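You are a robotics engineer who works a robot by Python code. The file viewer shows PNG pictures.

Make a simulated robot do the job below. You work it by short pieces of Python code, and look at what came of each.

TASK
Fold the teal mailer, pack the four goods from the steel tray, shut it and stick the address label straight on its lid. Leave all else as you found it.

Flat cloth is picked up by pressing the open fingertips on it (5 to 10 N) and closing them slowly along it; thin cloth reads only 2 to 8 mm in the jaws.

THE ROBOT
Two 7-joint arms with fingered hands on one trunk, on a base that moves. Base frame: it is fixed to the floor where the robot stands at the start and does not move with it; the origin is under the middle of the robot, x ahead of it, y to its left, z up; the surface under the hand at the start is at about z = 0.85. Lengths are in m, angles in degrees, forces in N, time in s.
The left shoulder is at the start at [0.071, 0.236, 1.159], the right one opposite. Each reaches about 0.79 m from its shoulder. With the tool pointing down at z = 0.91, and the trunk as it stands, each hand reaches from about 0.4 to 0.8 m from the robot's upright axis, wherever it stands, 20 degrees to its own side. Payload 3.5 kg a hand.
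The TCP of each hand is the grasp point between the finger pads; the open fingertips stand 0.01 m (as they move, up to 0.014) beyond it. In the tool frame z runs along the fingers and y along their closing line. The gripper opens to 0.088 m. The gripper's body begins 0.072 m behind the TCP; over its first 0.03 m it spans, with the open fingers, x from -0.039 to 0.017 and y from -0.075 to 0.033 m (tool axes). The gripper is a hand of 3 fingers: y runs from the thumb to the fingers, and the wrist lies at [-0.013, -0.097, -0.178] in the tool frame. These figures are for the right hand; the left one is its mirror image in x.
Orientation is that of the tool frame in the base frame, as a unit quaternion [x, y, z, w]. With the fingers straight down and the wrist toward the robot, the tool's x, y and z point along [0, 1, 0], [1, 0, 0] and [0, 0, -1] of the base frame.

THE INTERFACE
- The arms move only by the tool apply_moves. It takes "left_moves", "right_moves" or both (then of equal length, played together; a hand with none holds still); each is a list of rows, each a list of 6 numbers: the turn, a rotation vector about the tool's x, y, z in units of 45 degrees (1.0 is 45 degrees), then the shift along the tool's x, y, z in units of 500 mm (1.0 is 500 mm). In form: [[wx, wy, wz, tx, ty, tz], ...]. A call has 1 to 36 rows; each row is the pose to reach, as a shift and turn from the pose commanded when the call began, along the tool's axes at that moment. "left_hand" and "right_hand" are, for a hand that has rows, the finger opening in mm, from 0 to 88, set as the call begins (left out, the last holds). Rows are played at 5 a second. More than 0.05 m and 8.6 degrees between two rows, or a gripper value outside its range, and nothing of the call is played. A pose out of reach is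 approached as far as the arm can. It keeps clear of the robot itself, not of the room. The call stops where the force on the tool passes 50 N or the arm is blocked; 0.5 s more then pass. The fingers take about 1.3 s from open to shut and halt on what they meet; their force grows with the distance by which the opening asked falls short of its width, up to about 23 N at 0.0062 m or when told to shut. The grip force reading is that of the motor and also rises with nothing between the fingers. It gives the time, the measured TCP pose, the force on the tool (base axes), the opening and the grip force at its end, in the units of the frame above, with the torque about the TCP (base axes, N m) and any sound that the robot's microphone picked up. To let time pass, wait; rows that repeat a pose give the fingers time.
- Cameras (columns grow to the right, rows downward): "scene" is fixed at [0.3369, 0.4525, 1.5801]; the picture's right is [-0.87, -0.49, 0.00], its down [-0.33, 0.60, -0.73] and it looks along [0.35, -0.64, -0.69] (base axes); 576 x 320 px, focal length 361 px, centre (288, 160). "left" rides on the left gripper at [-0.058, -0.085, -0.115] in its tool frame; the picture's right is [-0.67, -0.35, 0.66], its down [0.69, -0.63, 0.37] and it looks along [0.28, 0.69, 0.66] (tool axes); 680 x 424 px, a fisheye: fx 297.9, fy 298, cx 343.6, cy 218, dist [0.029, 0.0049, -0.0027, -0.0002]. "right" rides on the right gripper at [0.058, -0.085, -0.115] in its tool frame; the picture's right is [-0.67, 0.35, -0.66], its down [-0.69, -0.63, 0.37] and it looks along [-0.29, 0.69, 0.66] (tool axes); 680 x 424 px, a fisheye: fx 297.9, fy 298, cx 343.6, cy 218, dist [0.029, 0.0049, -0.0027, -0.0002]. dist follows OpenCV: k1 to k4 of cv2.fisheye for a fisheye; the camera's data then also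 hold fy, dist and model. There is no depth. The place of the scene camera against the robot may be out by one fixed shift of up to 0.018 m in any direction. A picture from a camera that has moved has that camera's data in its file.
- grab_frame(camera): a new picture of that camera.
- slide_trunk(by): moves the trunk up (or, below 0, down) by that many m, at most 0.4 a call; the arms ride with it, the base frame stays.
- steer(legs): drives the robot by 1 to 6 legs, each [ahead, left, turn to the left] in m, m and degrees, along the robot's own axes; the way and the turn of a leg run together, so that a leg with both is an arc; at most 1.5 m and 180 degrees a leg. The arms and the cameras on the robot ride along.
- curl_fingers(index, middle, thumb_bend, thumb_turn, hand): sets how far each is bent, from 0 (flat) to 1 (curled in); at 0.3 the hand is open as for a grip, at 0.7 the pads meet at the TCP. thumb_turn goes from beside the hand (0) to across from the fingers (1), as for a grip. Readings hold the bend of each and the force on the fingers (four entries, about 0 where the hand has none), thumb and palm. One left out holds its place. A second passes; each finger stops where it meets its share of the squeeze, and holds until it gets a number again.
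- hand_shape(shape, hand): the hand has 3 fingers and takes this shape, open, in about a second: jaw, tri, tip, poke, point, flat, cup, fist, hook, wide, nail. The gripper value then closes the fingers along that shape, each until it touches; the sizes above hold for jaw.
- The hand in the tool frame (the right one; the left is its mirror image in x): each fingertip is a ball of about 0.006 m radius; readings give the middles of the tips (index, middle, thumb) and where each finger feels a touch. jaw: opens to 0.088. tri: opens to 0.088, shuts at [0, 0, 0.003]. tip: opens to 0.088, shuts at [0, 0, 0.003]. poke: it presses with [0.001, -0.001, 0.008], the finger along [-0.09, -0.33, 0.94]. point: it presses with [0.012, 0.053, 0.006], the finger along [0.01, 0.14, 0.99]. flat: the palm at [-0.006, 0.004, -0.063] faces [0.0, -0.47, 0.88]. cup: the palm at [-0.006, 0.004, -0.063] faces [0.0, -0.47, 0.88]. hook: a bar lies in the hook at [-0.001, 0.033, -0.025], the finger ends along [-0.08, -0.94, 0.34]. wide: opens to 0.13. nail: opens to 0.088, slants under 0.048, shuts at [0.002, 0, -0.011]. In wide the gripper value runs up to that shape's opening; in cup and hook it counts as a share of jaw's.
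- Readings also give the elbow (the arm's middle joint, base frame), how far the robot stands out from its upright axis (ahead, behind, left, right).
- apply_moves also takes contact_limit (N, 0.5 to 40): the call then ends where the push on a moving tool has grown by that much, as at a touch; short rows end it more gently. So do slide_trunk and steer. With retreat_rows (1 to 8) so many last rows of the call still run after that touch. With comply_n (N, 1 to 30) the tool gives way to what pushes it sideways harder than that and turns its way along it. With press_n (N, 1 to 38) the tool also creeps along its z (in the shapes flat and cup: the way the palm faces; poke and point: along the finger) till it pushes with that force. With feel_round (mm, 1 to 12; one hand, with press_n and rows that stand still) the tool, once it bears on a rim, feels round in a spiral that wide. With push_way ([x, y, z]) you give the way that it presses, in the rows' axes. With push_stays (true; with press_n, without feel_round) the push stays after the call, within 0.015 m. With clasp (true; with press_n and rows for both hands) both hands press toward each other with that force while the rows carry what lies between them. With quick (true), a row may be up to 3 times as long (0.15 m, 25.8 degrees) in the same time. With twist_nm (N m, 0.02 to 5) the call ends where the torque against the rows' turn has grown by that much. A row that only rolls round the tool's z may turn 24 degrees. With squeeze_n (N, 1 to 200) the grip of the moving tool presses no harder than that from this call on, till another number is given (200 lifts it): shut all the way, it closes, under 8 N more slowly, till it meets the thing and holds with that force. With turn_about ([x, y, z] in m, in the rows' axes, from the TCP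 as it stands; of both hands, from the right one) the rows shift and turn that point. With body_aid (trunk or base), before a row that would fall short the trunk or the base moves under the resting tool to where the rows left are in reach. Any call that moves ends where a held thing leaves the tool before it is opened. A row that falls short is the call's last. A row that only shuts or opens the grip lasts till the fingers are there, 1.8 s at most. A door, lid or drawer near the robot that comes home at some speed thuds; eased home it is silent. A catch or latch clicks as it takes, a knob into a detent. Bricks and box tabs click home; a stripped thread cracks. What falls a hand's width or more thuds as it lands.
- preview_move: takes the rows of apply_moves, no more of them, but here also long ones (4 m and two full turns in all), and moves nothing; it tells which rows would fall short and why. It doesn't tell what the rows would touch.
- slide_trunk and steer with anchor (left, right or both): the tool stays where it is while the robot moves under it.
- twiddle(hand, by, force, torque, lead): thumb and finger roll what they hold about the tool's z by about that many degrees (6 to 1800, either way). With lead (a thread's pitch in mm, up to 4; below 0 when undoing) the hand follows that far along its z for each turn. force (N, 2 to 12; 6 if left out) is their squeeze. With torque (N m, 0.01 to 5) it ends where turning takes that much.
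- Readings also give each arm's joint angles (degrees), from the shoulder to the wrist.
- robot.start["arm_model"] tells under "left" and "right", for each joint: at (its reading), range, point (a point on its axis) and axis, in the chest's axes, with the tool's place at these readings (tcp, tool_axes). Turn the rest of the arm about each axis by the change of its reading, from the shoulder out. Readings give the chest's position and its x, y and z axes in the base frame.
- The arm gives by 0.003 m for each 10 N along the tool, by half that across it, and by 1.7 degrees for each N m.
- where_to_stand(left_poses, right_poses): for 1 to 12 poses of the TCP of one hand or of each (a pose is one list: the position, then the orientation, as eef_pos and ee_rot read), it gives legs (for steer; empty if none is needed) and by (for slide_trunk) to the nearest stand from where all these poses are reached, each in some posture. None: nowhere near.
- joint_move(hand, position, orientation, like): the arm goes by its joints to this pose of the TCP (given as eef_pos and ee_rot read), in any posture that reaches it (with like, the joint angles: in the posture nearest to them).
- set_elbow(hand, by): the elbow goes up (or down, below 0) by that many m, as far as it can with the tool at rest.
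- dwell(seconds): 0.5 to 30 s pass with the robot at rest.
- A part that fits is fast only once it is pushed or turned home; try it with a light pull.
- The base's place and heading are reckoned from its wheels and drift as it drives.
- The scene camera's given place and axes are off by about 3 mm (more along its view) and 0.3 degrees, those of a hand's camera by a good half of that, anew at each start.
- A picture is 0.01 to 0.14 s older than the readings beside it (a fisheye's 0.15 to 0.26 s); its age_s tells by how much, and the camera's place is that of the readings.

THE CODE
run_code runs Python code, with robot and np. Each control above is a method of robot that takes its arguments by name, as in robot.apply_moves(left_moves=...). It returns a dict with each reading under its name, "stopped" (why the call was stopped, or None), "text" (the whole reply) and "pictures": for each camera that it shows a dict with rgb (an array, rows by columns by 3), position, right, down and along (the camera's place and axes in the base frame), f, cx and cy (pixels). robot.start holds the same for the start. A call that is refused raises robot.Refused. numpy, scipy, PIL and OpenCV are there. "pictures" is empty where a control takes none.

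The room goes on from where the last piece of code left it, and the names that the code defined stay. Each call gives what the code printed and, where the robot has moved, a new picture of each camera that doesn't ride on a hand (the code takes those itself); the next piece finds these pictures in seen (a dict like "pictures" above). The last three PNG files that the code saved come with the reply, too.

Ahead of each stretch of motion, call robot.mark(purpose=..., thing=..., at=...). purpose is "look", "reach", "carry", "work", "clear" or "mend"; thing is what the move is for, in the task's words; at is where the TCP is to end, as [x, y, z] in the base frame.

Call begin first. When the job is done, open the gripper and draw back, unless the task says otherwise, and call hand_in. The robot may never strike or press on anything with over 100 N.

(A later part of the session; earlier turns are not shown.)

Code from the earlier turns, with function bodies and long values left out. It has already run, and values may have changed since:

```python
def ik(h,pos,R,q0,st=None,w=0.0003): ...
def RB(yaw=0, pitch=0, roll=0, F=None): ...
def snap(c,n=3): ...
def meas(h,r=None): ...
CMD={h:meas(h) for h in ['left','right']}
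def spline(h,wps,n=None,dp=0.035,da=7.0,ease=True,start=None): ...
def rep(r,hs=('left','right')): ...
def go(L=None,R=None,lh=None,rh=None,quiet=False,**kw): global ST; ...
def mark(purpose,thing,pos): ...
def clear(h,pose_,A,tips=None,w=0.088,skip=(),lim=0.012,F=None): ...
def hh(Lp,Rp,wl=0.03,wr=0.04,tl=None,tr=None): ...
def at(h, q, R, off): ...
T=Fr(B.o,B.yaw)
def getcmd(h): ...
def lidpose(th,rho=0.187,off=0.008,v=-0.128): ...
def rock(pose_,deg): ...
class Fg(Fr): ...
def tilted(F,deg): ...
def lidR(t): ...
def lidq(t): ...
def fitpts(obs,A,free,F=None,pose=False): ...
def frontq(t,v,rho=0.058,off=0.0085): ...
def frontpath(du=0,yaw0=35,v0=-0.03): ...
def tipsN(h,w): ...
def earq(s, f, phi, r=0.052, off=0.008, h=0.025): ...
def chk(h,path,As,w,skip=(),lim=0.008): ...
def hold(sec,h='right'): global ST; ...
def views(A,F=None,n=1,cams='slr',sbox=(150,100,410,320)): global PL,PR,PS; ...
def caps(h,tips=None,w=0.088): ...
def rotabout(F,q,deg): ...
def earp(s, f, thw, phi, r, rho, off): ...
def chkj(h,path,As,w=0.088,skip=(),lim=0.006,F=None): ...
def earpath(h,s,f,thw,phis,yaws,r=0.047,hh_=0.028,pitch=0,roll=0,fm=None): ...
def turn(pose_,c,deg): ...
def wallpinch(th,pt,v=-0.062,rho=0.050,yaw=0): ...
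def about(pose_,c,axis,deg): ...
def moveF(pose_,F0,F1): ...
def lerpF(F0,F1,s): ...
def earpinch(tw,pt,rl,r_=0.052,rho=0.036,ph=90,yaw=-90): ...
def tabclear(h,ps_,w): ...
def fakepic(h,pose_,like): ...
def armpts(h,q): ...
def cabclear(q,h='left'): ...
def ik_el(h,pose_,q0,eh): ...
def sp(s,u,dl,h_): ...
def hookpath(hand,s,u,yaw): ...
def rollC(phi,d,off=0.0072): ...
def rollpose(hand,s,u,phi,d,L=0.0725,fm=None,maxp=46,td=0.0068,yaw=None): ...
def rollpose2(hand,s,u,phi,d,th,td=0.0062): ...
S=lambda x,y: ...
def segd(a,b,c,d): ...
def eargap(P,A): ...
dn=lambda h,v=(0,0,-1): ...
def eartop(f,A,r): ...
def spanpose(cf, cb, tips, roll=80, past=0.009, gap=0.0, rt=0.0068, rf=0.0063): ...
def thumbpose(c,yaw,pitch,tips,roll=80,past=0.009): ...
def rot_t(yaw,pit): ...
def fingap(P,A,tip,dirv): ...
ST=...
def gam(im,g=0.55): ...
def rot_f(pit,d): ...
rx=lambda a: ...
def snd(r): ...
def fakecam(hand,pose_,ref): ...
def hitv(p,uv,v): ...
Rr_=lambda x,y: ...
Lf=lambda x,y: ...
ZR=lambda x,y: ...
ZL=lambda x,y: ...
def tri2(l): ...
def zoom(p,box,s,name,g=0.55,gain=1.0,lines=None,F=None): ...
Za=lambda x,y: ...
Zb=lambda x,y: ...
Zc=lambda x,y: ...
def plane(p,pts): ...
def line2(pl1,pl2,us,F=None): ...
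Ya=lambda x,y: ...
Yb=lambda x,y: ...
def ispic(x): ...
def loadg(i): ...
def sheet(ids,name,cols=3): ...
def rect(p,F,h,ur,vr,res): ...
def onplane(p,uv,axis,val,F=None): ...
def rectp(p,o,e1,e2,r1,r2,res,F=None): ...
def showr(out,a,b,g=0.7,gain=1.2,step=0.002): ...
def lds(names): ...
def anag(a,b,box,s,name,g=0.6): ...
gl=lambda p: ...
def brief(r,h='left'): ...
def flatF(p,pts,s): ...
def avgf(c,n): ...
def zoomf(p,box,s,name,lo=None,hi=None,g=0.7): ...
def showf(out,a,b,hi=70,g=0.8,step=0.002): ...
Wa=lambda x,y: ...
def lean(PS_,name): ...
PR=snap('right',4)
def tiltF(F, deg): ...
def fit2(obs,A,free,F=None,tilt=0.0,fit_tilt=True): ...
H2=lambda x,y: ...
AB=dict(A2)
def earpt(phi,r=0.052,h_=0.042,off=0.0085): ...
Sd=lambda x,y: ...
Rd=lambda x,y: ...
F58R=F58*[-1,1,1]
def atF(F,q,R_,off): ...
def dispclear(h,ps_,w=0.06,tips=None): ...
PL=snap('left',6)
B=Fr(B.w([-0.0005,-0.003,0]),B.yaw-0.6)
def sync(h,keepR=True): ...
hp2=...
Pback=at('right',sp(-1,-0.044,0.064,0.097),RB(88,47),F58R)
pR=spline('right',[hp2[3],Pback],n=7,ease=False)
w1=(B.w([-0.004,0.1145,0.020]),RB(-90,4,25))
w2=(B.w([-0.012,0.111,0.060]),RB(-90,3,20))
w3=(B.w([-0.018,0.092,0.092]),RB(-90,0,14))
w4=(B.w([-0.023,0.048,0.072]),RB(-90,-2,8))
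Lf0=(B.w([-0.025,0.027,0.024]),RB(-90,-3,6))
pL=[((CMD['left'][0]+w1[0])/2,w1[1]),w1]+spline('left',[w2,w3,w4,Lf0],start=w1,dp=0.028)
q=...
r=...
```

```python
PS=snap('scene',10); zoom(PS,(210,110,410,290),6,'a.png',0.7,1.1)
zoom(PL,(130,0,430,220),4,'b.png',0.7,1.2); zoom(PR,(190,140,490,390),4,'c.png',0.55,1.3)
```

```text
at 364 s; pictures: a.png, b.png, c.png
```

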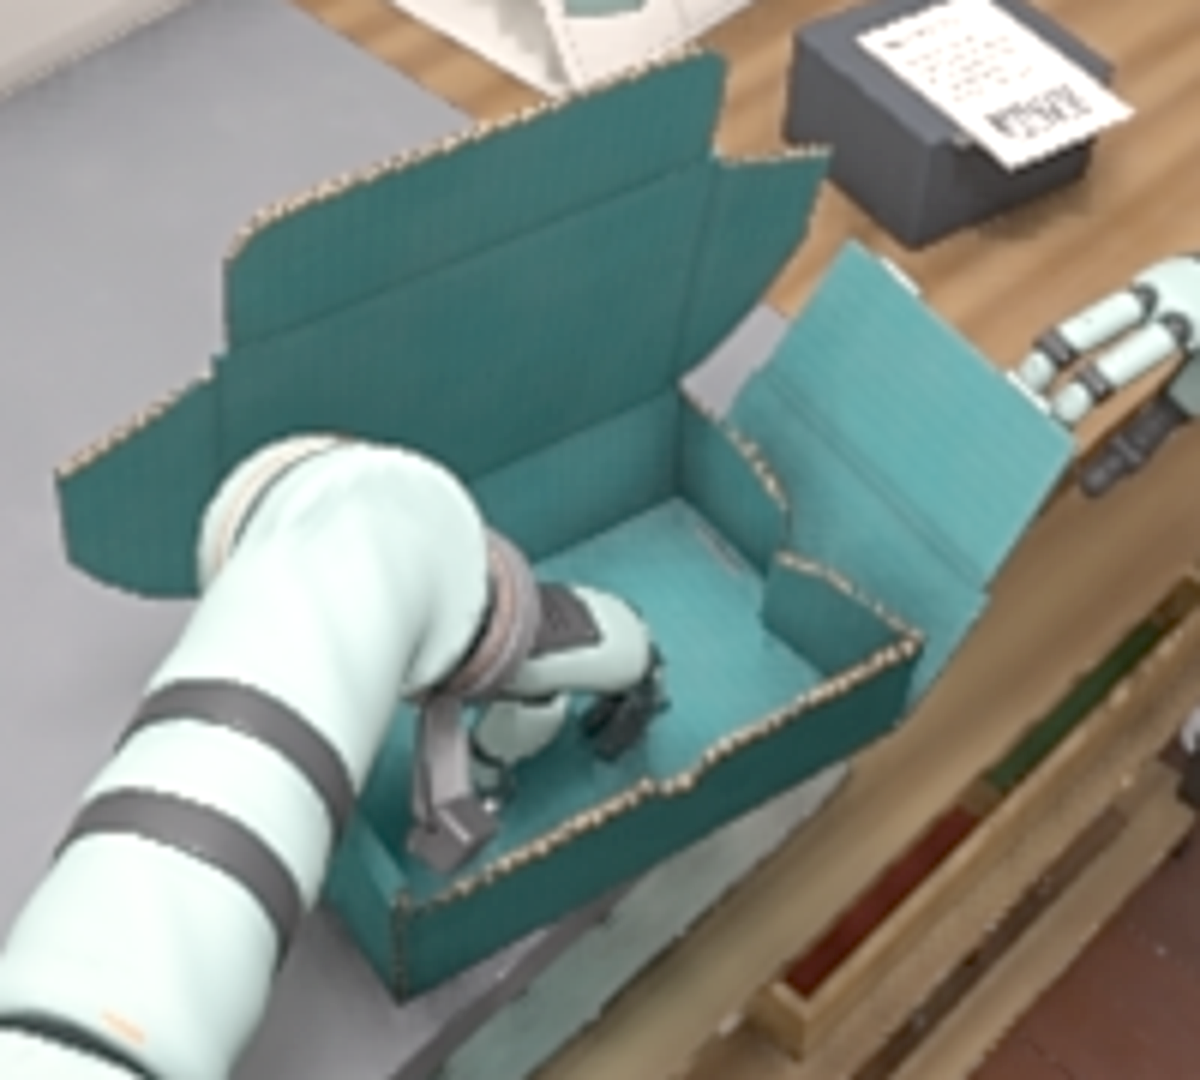

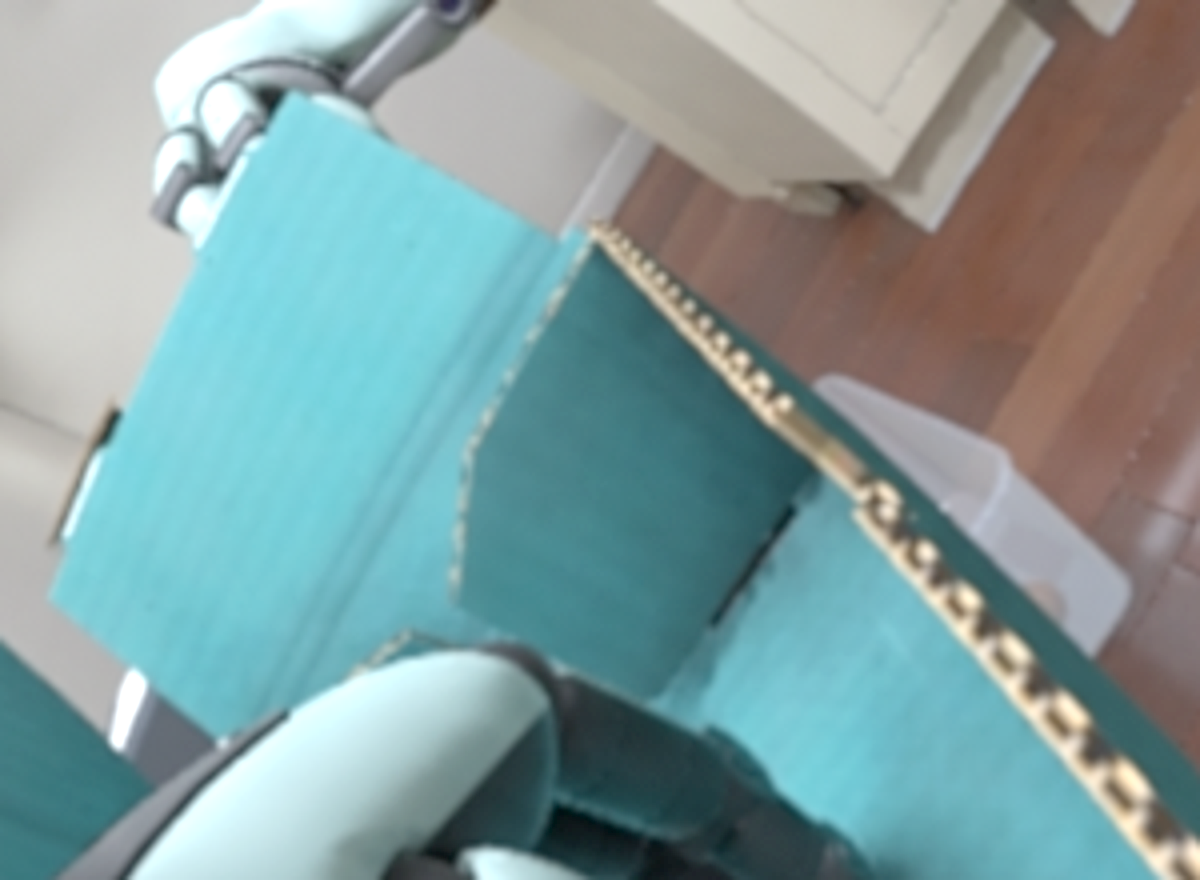

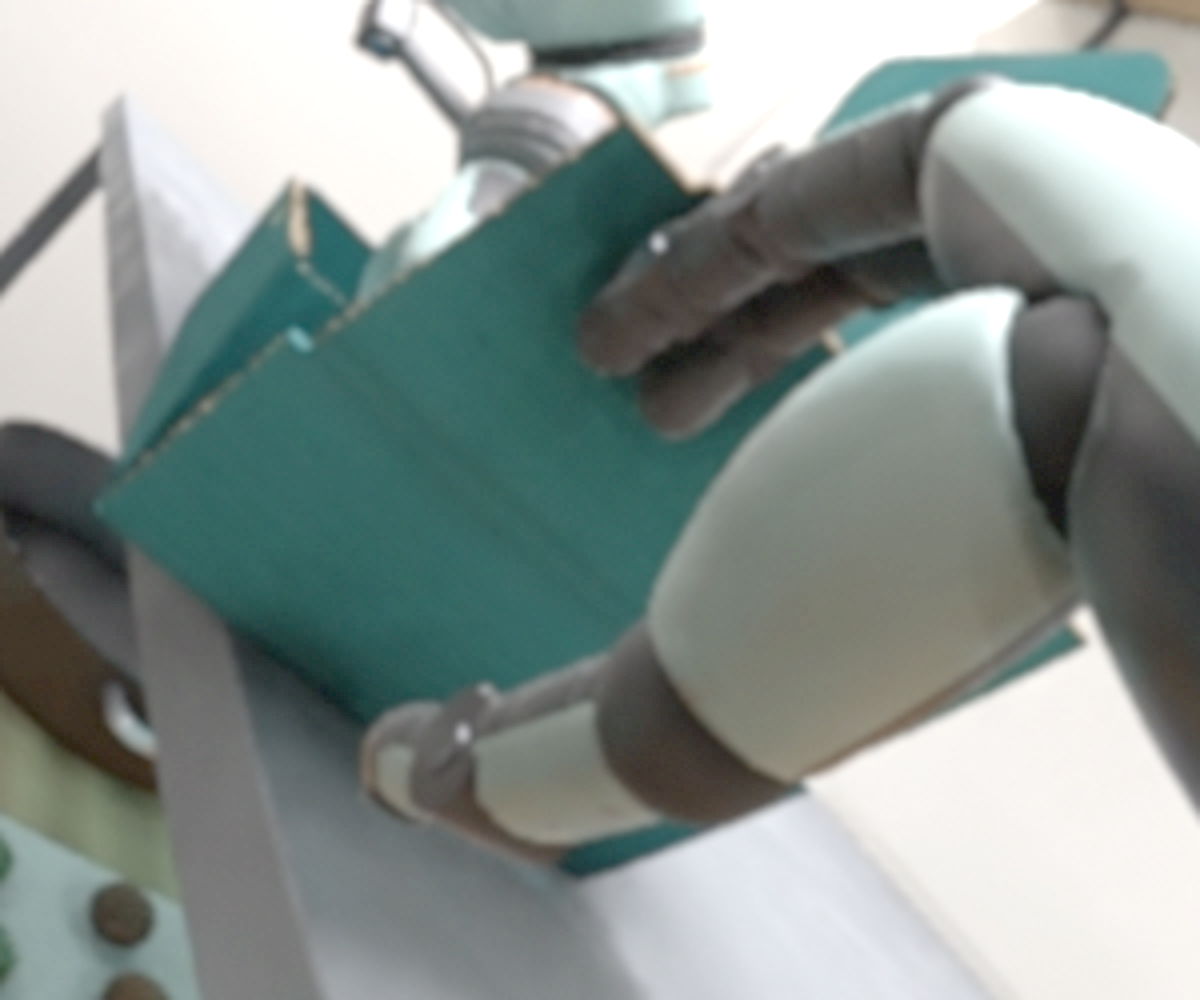

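```python
S2=lambda x,y:(210+x/6,110+y/6); Lz=lambda x,y:(130+x/4,y/4); Rz_=lambda x,y:(190+x/4,140+y/4)
obs=[(PS,'base',3,*S2(403,1002)),(PS,'front',5,*S2(402,908)),(PS,'front',1,*S2(920,640)),(PS,'base',1,*S2(680,497)),(PS,'back',1,*S2(680,385)),(PS,'flR',5,*S2(830,148)),(PS,'flL',5,*S2(56,475)),
 (PS,'iR',1,*S2(1075,437)),(PS,'iR',2,*S2(850,240)),(PS,'sR',1,*S2(988,597)),(PS,'feR',2,*S2(780,555)),
 (PL,'iR',1,*Lz(290,92)),(PL,'iR',2,*Lz(50,597)),(PL,'front',1,*Lz(595,228)),(PL,'feR',2,*Lz(455,590)),(PL,'beR',2,*Lz(408,632)),
 (PR,'base',0,*Rz_(97,508)),(PR,'sR',1,*Rz_(295,333)),(PR,'iR',1,*Rz_(622,122)),(PR,'iR',2,*Rz_(1085,640)),(PR,'base',1,*Rz_(578,880))]
A2,F2,_=fit2(obs,AB,['front','back','lid','beR','feR','sR','iR'],fit_tilt=False)
B=F2; AB=A2; print(T.l(B.o),B.yaw-T.yaw); rep(ST)
```

```text
{'front': 85.6, 'back': 87.9, 'lid': 8.2, 'beR': 86.5, 'feR': 101.2, 'sR': 60.7, 'iR': -3.0, 'du': -2.4, 'dv': 10.0, 'dyaw': -0.5, 'tilt': 0.0} res [1. 1. 3. 1. 0. 1. 1. 0. 1. 1. 0. 1. 1. 0. 2. 4. 0. 0. 3. 3. 1. 1. 1. 3.
 3. 1. 3. 1. 3. 2. 1. 0. 1. 1. 1. 2. 0. 1. 1. 2. 1. 0. 0.]
[-0.12825919 -0.03750463  0.        ] -13.100131699128788
L tcp [-0.0211  0.0147  0.0114] err [0. 0. 0.] F [ 1.7 -0.1 15.2] w 0.0364 g 0.1 ff [15.0, 0.0, 0.0, 0.0, 0.1, 0.0] 
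   tips [[-0.0255, -0.0073, 0.0068], [-0.0114, -0.0094, 0.0079], [-0.0215, 0.0397, 0.01]] q [76, 30, -68, 79, 113, -67, -31] elb [-0.24  0.3   0.22]
R tcp [-0.042  -0.2169  0.0761] err [ 0.6 -0.3  2. ] F [-0.7  0.1 -0.1] w 0.0574 g 0.1 ff [0.0, 0.2, 0.0, 0.0, 0.0, 0.0] 
   tips [[-0.0467, -0.1905, 0.1], [-0.0331, -0.1921, 0.0996], [-0.0424, -0.2399, 0.0483]] q [11, 43, 8, 98, 149, -88, -48] elb [-0.31 -0.48  0.08]
t 363.7 | left_touch: [[-0.0077, 0.0233, 0.009], -, -] | right_touch: [-, [-0.0087, 0.0512, -0.007], -] | left joints allow a turn about the tool's z of: [70.0, -160.0]
at 364 s; pictures: none, as the robot has not moved
```

```python
hp2=[at('right',sp(-1,u_,dl,h_),RB(88,pt),F58R) for u_,dl,h_,pt in [(-0.042,0.053,0.103,46),(-0.042,0.024,0.112,46)]]
phs=[(2,-0.041),(18,-0.04),(34,-0.039),(50,-0.038),(65,-0.037),(80,-0.036),(94,-0.035)]
rp=[rollpose('right',-1,u_,ph,0.047)[0] for ph,u_ in phs]
Lm=meas('left')
for (ph,u_),x in zip(phs,rp): print(ph,hh(Lm,x,0.036,0.058),clear('left',Lm,dict(AB,sR=90,iR=ph),w=0.036,lim=0.015,skip=('base',)))
for ph in (105,118,132): print(ph,clear('left',Lm,dict(AB,sR=90,iR=ph),w=0.036,lim=0.015,skip=('base',)))
mark('work','teal mailer right side wall',rp[4][0])
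r=go(R=hp2+rp[:5],quiet=True); brief(r,'right'); rep(r)
AB.update(sR=90,iR=65,beR=91,feR=98)
views(AB,n=2)
```

```text
2 (99, 'palm', 'f1tip') {}
18 (85, 'palm', 'f1tip') {}
34 (71, 'palm', 'f1tip') {}
50 (57, 'palm', 'f1tip') {}
65 (46, 'palm', 'f1tip') {}
80 (38, 'f1a', 'f1tip') {}
94 (31, 'f1a', 'f1tip') {}
105 {'iR/f0a': 13, 'iR/f0b': 14, 'iR/f1a': 12, 'iR/f1b': 13}
118 {}
132 {}
t 365.6 w 0.0579 ff [0.0, 2.2, 0.1, 0.0, 1.1, 0.0] tips v [-0.0721 -0.0733 -0.1224] F [-0.4 -2.4  1.9] | other F [ 1.5  2.1 13.4] stop None
L tcp [-0.0223  0.0156  0.0116] err [-1.2  0.8  0.2] F [ 1.5  2.1 13.4] w 0.0363 g 0.1 ff [13.1, 0.1, 0.1, 0.0, 0.0, 0.0] 
   tips [[-0.0269, -0.0091, 0.0068], [-0.0125, -0.0086, 0.0081], [-0.0227, 0.0405, 0.0102]] q [76, 30, -68, 79, 113, -67, -31] elb [-0.24  0.3   0.22]
R tcp [-0.0394 -0.0989  0.0802] err [-0.4 -0.   1.8] F [-0.4 -2.4  1.9] w 0.0579 g 0.1 ff [0.0, 2.2, 0.1, 0.0, 1.1, 0.0] 
   tips [[-0.0447, -0.0721, 0.1036], [-0.0311, -0.0733, 0.1032], [-0.0392, -0.1224, 0.0529]] q [21, 35, -4, 103, 131, -76, -43] elb [-0.28 -0.42  0.06]
t 365.6 | left_touch: [[-0.0082, 0.0256, 0.0106], -, -] | right_touch: [-, [-0.008, 0.0356, 0.01], [0.0003, -0.0324, 0.0052]] | right joints allow a turn about the tool's z of: [140.0, -210.0]
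at 366 s; pictures: scene, a.png, b.png, c.png
```

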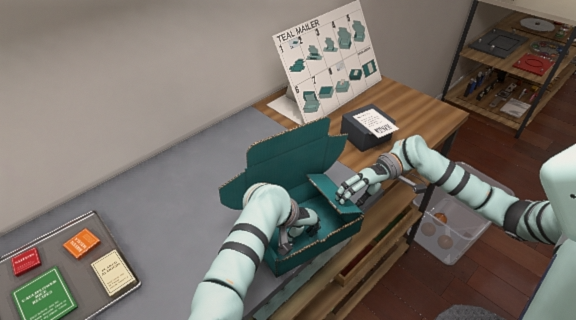

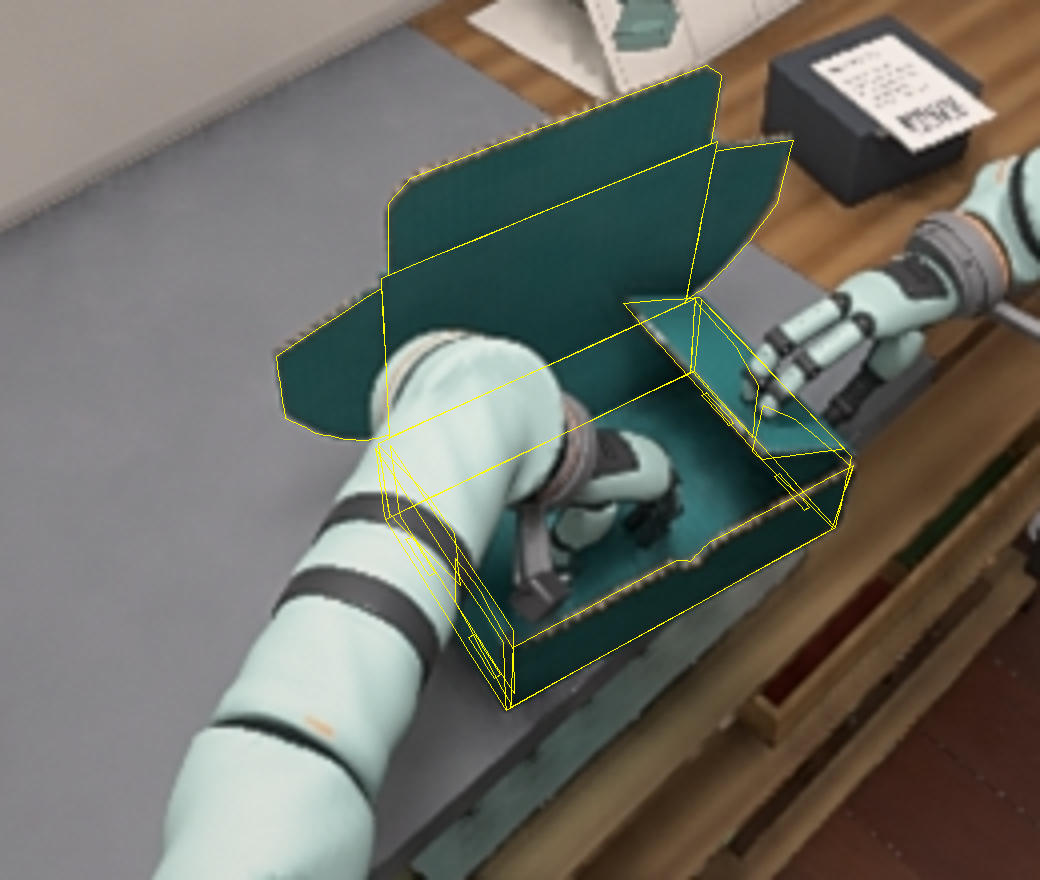

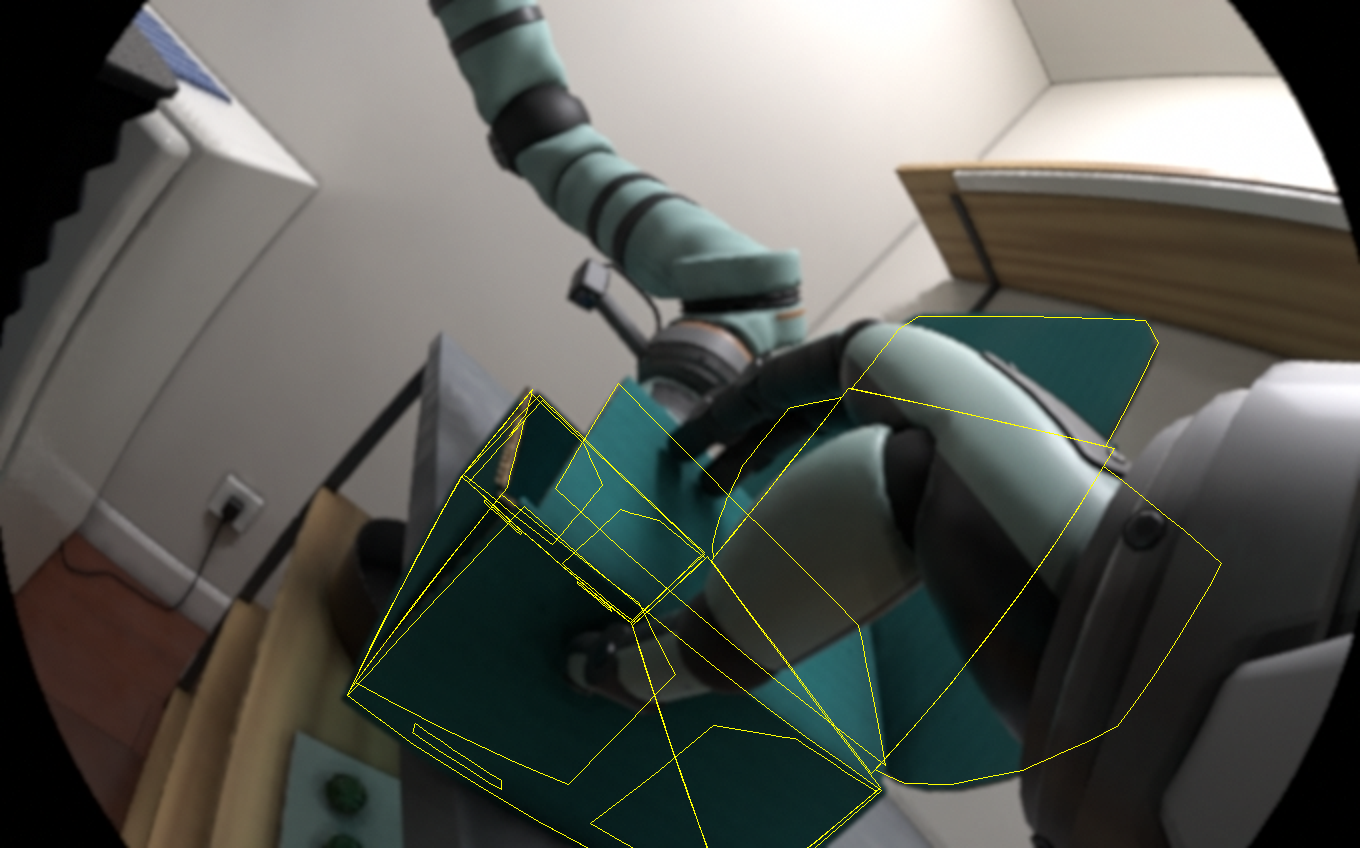

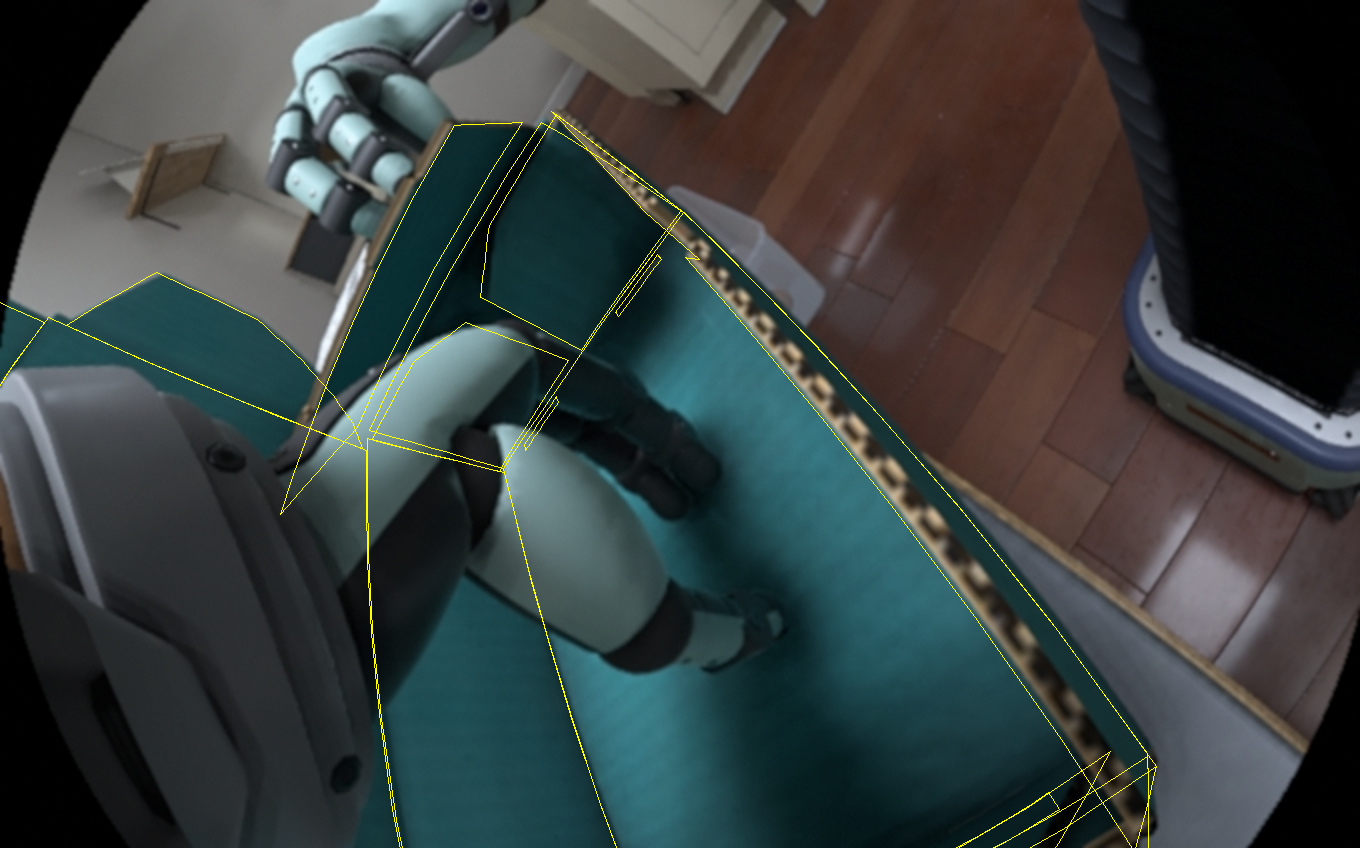

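```python
u_=-0.033
RP=[rollpose2('right',-1,u_,ph,d,th+0.002,td=0.0068) for ph,d,th in [(118,0.044,0.040),(132,0.043,0.036),(146,0.043,0.031)]]
for P,L__,pt in RP: print(B.l(P[0]).round(4),round(L__*1000-13),round(pt))
p108=rollpose('right',-1,-0.034,107,0.046)[0]
pR=rp[5:]+[p108]
mark('work','teal mailer right inner wall',RP[2][0][0])
r=go(R=pR,quiet=True); brief(r,'right')
for (P,L__,pt) in RP:
    if r['stopped'] or max(r['right_finger forces'])>8: break
    r=go(R=spline('right',[P],ease=False,dp=0.01,da=5),rh=round(L__*1000-13.5),squeeze_n=7,quiet=True); brief(r,'right')
rep(r); AB.update(iR=146)
views(AB,n=2)
```

```text
[-0.034  -0.0946  0.0536] 45 16
[-0.034  -0.0968  0.0466] 39 11
[-0.034  -0.0997  0.0395] 32 7
t 366.6 w 0.0587 ff [1.7, 2.0, 0.0, 0.0, 2.4, 0.0] tips v [-0.0611 -0.0616 -0.1206] F [-0.8 -2.8  5.8] | other F [ 2.8  2.2 12.6] stop None
t 367.9 w 0.0523 ff [3.2, 1.6, 0.1, 0.2, 1.1, 0.0] tips v [-0.0611 -0.0596 -0.1218] F [-1.8  0.2  3.8] | other F [ 2.3  2.4 10.4] stop None
t 368.6 w 0.0484 ff [3.1, 0.4, 0.0, 0.1, 2.0, 0.0] tips v [-0.0639 -0.0638 -0.1224] F [-0.5  0.9  2.4] | other F [ 1.9  2.2 11.8] stop None
t 369.4 w 0.041 ff [1.8, 0.4, 0.1, 0.1, 3.9, 0.1] tips v [-0.0735 -0.0725 -0.1228] F [-0.2 -1.4  1.8] | other F [ 1.7  1.7 12.3] stop None
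L tcp [-0.0218  0.0164  0.014 ] err [-0.7  1.7  2.6] F [ 1.7  1.7 12.3] w 0.0365 g 0.1 ff [12.9, 0.1, 0.0, 0.0, 0.0, 0.0] 
   tips [[-0.026, -0.0081, 0.0091], [-0.0121, -0.0078, 0.0106], [-0.0223, 0.0414, 0.0125]] q [76, 30, -68, 79, 113, -67, -31] elb [-0.24  0.31  0.22]
R tcp [-0.0334 -0.0995  0.0417] err [0.6 0.2 2.2] F [-0.2 -1.4  1.8] w 0.041 g 7.0 ff [1.8, 0.4, 0.1, 0.1, 3.9, 0.1] 
   tips [[-0.0393, -0.0735, 0.0413], [-0.025, -0.0725, 0.0423], [-0.0334, -0.1228, 0.0354]] q [38, 48, -25, 108, 107, -83, -10] elb [-0.2  -0.43  0.14]
t 369.4 | left_touch: [[-0.0093, 0.0246, 0.01], -, -] | right_touch: [[0.0043, 0.0228, 0.0058], [-0.01, 0.0236, 0.0057], [-0.0008, -0.0195, 0.003]] | right joints allow a turn about the tool's z of: [110.0, -230.0]
at 370 s; pictures: scene, a.png, b.png, c.png
```

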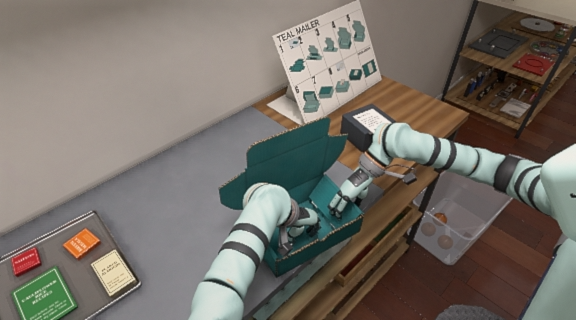

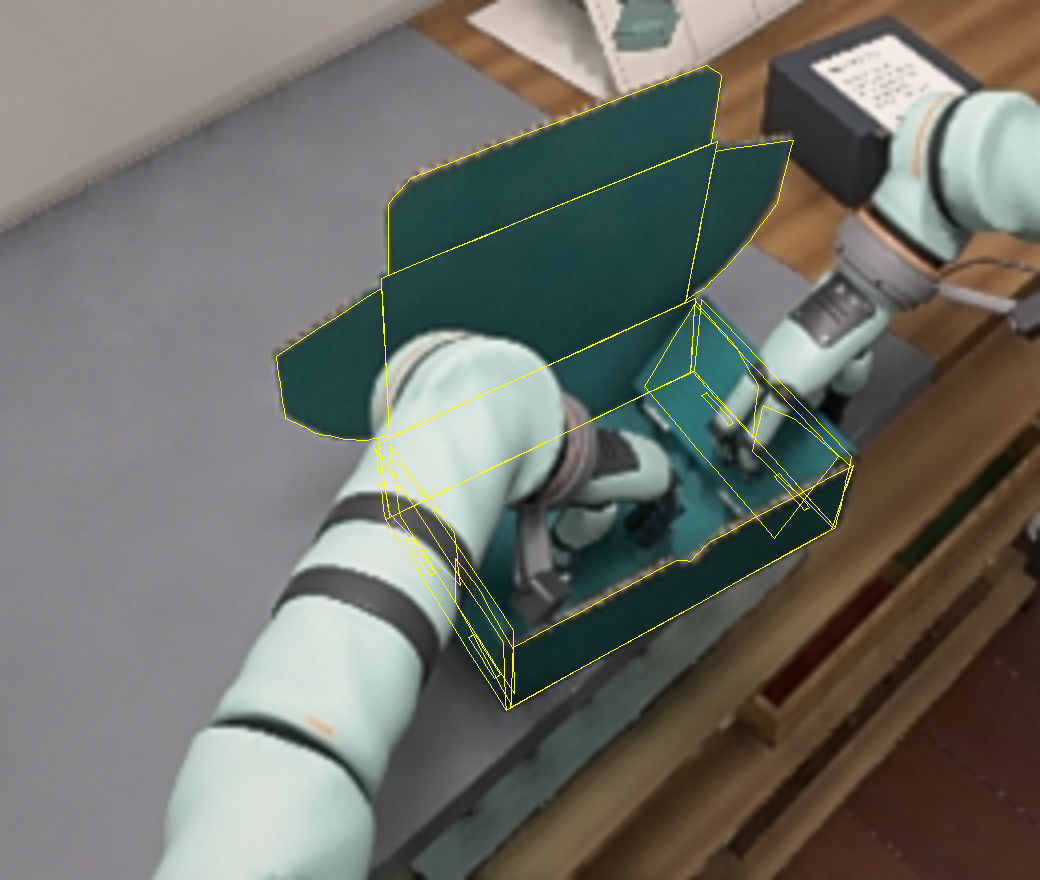

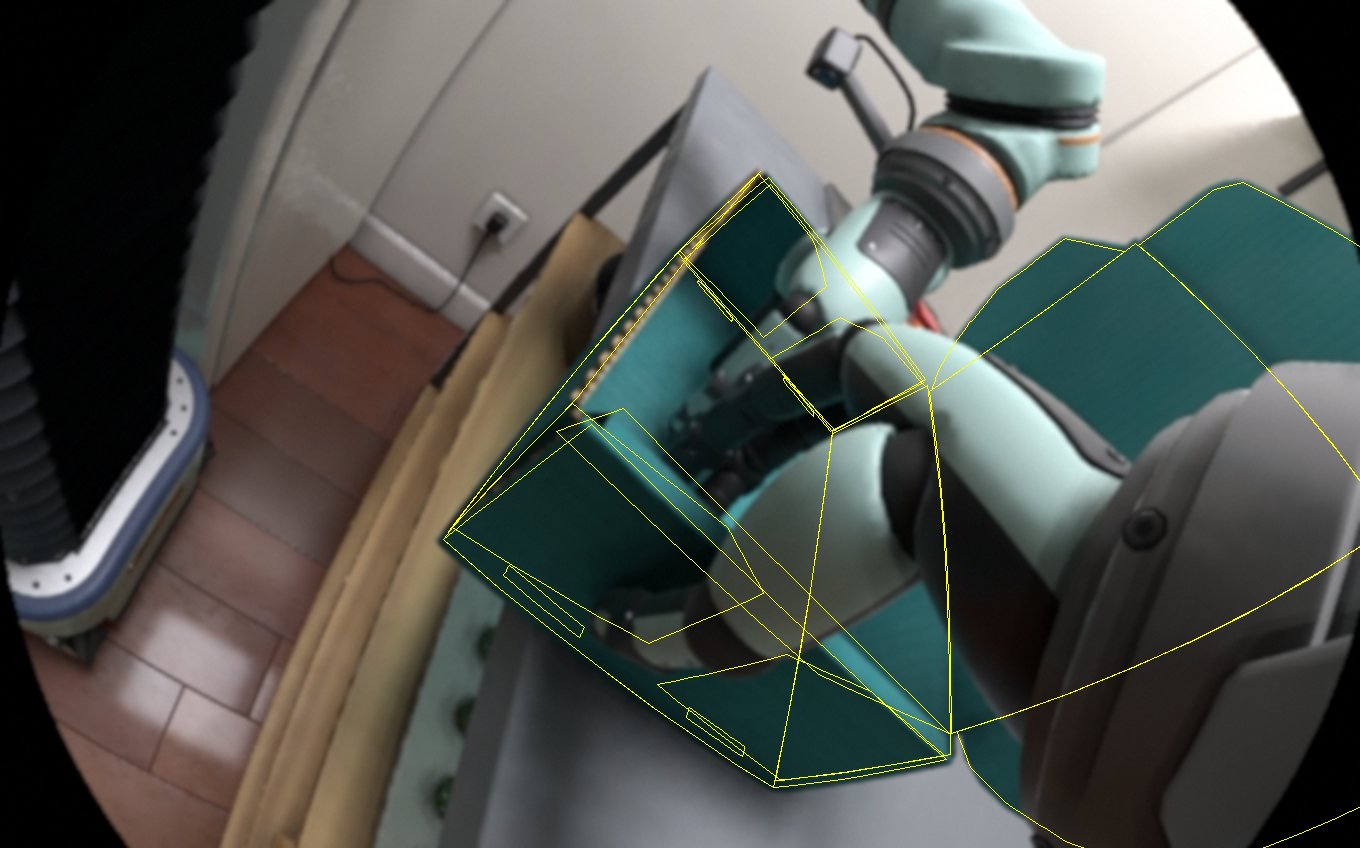

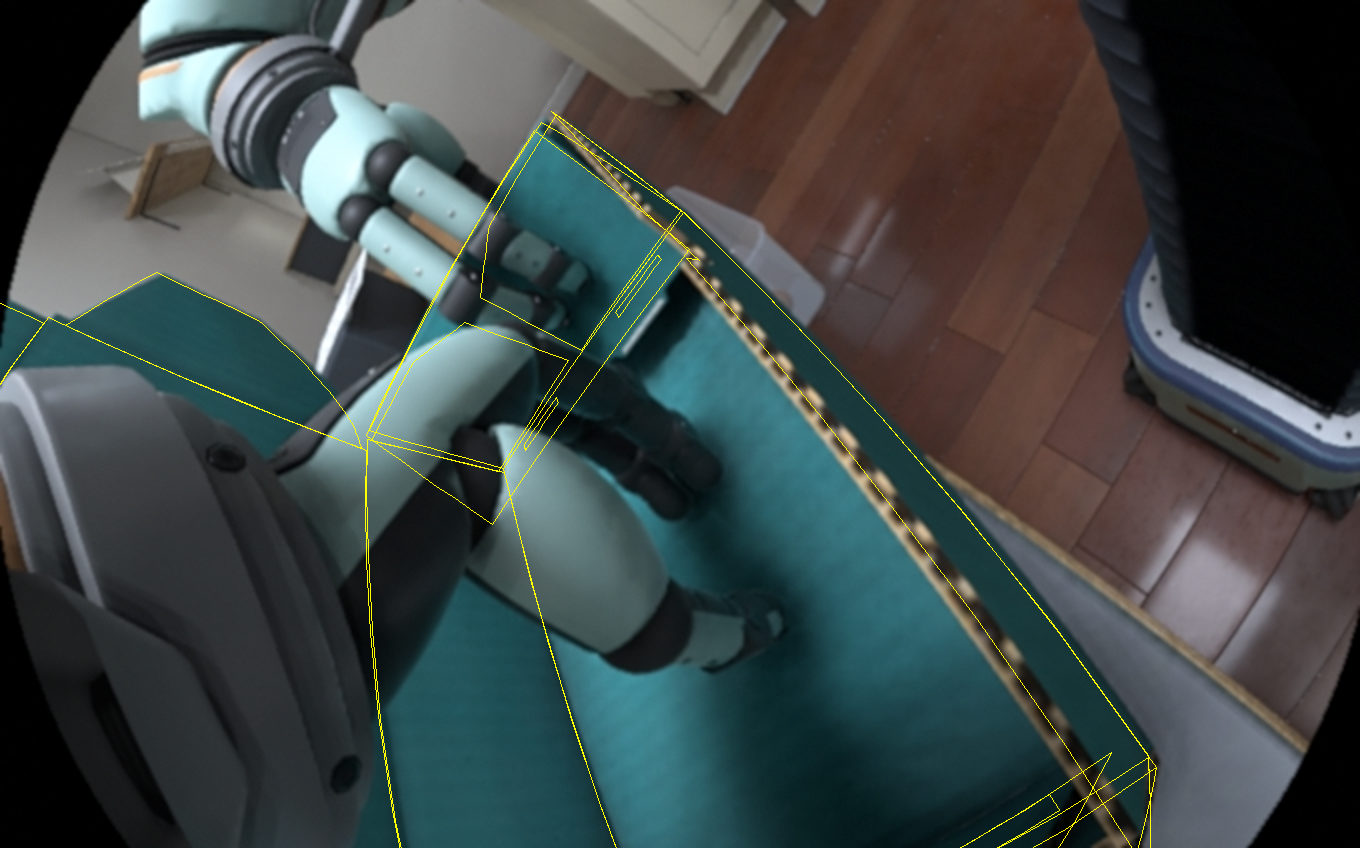

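```python
import linecache
ks=[k for k in linecache.cache.keys() if k.startswith('code')]
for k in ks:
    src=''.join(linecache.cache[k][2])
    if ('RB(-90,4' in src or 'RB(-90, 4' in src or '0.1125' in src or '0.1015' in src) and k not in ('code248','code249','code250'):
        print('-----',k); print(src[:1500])
views(AB,n=3)
```

```text
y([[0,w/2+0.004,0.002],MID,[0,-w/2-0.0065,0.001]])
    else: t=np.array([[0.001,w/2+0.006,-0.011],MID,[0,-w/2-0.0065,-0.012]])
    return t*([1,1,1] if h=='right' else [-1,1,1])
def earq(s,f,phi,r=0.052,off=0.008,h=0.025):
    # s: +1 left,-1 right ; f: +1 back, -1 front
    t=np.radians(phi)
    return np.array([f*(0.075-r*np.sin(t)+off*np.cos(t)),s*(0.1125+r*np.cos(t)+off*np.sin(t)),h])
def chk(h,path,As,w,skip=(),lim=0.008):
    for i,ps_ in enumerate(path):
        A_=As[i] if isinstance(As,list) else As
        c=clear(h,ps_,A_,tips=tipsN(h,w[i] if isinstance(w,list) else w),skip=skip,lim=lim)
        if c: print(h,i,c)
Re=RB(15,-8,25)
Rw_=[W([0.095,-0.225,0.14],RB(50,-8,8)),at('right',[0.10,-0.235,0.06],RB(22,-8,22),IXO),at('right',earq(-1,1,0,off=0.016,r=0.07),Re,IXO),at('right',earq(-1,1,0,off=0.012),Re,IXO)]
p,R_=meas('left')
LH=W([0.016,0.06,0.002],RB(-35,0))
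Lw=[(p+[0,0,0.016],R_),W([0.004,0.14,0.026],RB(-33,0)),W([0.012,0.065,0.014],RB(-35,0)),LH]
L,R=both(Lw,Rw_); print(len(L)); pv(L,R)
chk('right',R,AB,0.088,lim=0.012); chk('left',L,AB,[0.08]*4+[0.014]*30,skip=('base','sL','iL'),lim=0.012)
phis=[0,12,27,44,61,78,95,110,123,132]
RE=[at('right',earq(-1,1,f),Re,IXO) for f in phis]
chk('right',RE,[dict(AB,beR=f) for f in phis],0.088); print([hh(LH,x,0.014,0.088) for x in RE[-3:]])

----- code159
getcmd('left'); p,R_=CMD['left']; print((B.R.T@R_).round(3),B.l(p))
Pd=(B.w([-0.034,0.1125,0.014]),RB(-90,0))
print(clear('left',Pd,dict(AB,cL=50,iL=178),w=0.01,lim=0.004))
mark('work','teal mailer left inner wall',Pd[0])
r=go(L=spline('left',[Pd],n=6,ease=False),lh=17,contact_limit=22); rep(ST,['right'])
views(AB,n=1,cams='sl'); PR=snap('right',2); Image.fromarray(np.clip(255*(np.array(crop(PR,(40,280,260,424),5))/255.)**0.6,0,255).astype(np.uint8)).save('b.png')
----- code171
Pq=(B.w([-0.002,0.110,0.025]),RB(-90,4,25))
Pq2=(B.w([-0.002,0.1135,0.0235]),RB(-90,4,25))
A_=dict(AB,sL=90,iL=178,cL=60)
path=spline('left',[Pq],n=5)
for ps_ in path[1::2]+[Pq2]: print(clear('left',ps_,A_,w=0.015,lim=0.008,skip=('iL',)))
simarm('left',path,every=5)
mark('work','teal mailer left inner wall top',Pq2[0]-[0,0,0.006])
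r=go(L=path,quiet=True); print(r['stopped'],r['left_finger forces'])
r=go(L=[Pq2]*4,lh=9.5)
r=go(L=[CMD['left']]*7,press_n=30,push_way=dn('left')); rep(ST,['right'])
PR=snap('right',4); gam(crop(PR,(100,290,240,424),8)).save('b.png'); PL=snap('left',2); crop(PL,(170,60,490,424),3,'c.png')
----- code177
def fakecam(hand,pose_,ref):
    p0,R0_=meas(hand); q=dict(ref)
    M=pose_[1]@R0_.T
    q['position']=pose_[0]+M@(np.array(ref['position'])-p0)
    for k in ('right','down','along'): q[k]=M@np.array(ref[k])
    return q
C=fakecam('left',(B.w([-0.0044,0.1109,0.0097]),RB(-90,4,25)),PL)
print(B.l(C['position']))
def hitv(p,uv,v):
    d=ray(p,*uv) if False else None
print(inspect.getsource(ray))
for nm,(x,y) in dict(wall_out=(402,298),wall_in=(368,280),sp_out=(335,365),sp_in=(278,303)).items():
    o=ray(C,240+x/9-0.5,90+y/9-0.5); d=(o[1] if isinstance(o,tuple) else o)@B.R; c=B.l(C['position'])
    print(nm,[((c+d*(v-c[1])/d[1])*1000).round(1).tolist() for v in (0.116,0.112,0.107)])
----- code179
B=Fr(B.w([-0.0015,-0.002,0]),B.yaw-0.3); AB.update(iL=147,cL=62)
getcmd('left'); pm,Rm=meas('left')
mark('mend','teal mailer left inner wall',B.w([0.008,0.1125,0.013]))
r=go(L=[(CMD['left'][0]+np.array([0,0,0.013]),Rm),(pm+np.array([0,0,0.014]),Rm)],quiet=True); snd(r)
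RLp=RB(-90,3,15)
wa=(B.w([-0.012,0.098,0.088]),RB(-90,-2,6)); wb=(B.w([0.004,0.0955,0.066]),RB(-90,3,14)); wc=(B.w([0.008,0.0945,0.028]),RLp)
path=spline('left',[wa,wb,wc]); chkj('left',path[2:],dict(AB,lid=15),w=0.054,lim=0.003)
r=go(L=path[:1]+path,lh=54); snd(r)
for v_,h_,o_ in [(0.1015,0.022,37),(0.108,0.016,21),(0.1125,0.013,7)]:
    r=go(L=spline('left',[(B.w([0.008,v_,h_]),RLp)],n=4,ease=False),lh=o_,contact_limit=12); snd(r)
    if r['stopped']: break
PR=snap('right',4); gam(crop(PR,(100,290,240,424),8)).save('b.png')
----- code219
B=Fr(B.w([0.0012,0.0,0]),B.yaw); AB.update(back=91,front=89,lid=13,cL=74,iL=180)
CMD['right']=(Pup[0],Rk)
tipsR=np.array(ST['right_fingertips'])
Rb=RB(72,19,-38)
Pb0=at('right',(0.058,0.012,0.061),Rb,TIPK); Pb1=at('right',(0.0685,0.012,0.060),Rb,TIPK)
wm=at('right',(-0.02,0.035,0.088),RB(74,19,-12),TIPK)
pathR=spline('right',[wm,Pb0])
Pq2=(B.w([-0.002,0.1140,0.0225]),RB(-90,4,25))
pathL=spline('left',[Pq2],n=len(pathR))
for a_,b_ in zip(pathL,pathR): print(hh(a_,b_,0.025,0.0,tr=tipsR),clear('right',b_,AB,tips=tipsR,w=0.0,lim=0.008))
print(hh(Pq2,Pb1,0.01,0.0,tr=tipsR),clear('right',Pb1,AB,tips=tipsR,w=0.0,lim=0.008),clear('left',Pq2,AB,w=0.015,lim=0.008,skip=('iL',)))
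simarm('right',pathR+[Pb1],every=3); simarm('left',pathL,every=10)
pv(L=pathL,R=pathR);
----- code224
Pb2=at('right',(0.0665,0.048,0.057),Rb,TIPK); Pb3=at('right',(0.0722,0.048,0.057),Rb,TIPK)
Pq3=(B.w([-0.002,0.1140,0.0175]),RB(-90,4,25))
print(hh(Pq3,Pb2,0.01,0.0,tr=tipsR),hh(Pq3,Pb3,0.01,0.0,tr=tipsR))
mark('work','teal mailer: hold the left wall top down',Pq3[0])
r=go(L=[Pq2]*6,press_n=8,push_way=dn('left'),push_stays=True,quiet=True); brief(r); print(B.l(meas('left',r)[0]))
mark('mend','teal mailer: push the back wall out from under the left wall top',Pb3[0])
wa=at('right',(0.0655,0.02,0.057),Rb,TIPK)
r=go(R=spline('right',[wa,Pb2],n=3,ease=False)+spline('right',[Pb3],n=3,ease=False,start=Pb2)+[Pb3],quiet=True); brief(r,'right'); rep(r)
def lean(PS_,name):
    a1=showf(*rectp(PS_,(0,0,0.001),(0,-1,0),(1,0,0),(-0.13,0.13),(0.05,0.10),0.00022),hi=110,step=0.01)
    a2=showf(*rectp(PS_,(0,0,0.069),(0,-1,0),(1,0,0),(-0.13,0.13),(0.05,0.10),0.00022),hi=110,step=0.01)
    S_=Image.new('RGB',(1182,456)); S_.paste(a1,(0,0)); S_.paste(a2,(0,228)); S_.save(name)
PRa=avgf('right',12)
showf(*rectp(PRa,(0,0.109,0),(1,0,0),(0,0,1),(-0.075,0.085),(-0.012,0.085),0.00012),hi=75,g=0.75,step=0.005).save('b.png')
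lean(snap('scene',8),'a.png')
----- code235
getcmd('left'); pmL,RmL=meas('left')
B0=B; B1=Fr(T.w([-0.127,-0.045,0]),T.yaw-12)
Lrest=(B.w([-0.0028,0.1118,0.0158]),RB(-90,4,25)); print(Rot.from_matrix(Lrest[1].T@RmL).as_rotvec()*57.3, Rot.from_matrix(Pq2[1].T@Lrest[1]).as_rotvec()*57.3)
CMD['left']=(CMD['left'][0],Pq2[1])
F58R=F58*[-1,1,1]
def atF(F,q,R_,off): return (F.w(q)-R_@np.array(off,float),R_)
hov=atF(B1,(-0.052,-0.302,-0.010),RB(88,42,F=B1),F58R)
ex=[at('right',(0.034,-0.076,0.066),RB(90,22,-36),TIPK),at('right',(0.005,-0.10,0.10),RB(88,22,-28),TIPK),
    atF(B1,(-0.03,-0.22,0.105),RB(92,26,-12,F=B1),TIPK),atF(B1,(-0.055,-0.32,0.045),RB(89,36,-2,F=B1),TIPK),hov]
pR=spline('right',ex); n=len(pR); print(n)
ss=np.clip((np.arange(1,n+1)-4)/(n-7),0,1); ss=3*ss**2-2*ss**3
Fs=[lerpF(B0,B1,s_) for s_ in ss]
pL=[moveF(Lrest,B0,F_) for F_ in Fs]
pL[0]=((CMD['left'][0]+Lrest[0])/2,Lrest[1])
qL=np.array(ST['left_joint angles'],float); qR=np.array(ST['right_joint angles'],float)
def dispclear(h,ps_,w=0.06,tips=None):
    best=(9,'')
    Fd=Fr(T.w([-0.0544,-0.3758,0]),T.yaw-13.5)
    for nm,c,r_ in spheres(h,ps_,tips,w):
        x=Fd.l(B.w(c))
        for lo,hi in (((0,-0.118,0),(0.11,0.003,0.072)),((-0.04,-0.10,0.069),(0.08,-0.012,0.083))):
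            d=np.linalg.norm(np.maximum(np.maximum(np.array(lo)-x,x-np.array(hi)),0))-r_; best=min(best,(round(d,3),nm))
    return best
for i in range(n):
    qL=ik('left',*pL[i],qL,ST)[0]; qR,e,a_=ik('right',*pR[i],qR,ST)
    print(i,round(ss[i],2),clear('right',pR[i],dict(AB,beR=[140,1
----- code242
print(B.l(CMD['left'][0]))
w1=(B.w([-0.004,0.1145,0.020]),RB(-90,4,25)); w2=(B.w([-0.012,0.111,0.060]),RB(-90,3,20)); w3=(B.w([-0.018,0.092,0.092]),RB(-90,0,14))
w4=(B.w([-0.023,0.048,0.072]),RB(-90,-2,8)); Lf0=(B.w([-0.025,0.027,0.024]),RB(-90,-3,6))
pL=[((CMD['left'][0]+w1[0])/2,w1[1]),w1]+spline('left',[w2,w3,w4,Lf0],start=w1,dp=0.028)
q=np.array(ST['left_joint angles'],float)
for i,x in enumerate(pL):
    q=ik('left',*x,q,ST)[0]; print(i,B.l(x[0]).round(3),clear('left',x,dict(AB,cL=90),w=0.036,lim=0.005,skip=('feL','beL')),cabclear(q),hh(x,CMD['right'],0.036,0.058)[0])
at 370 s; pictures: a.png, b.png, c.png
```

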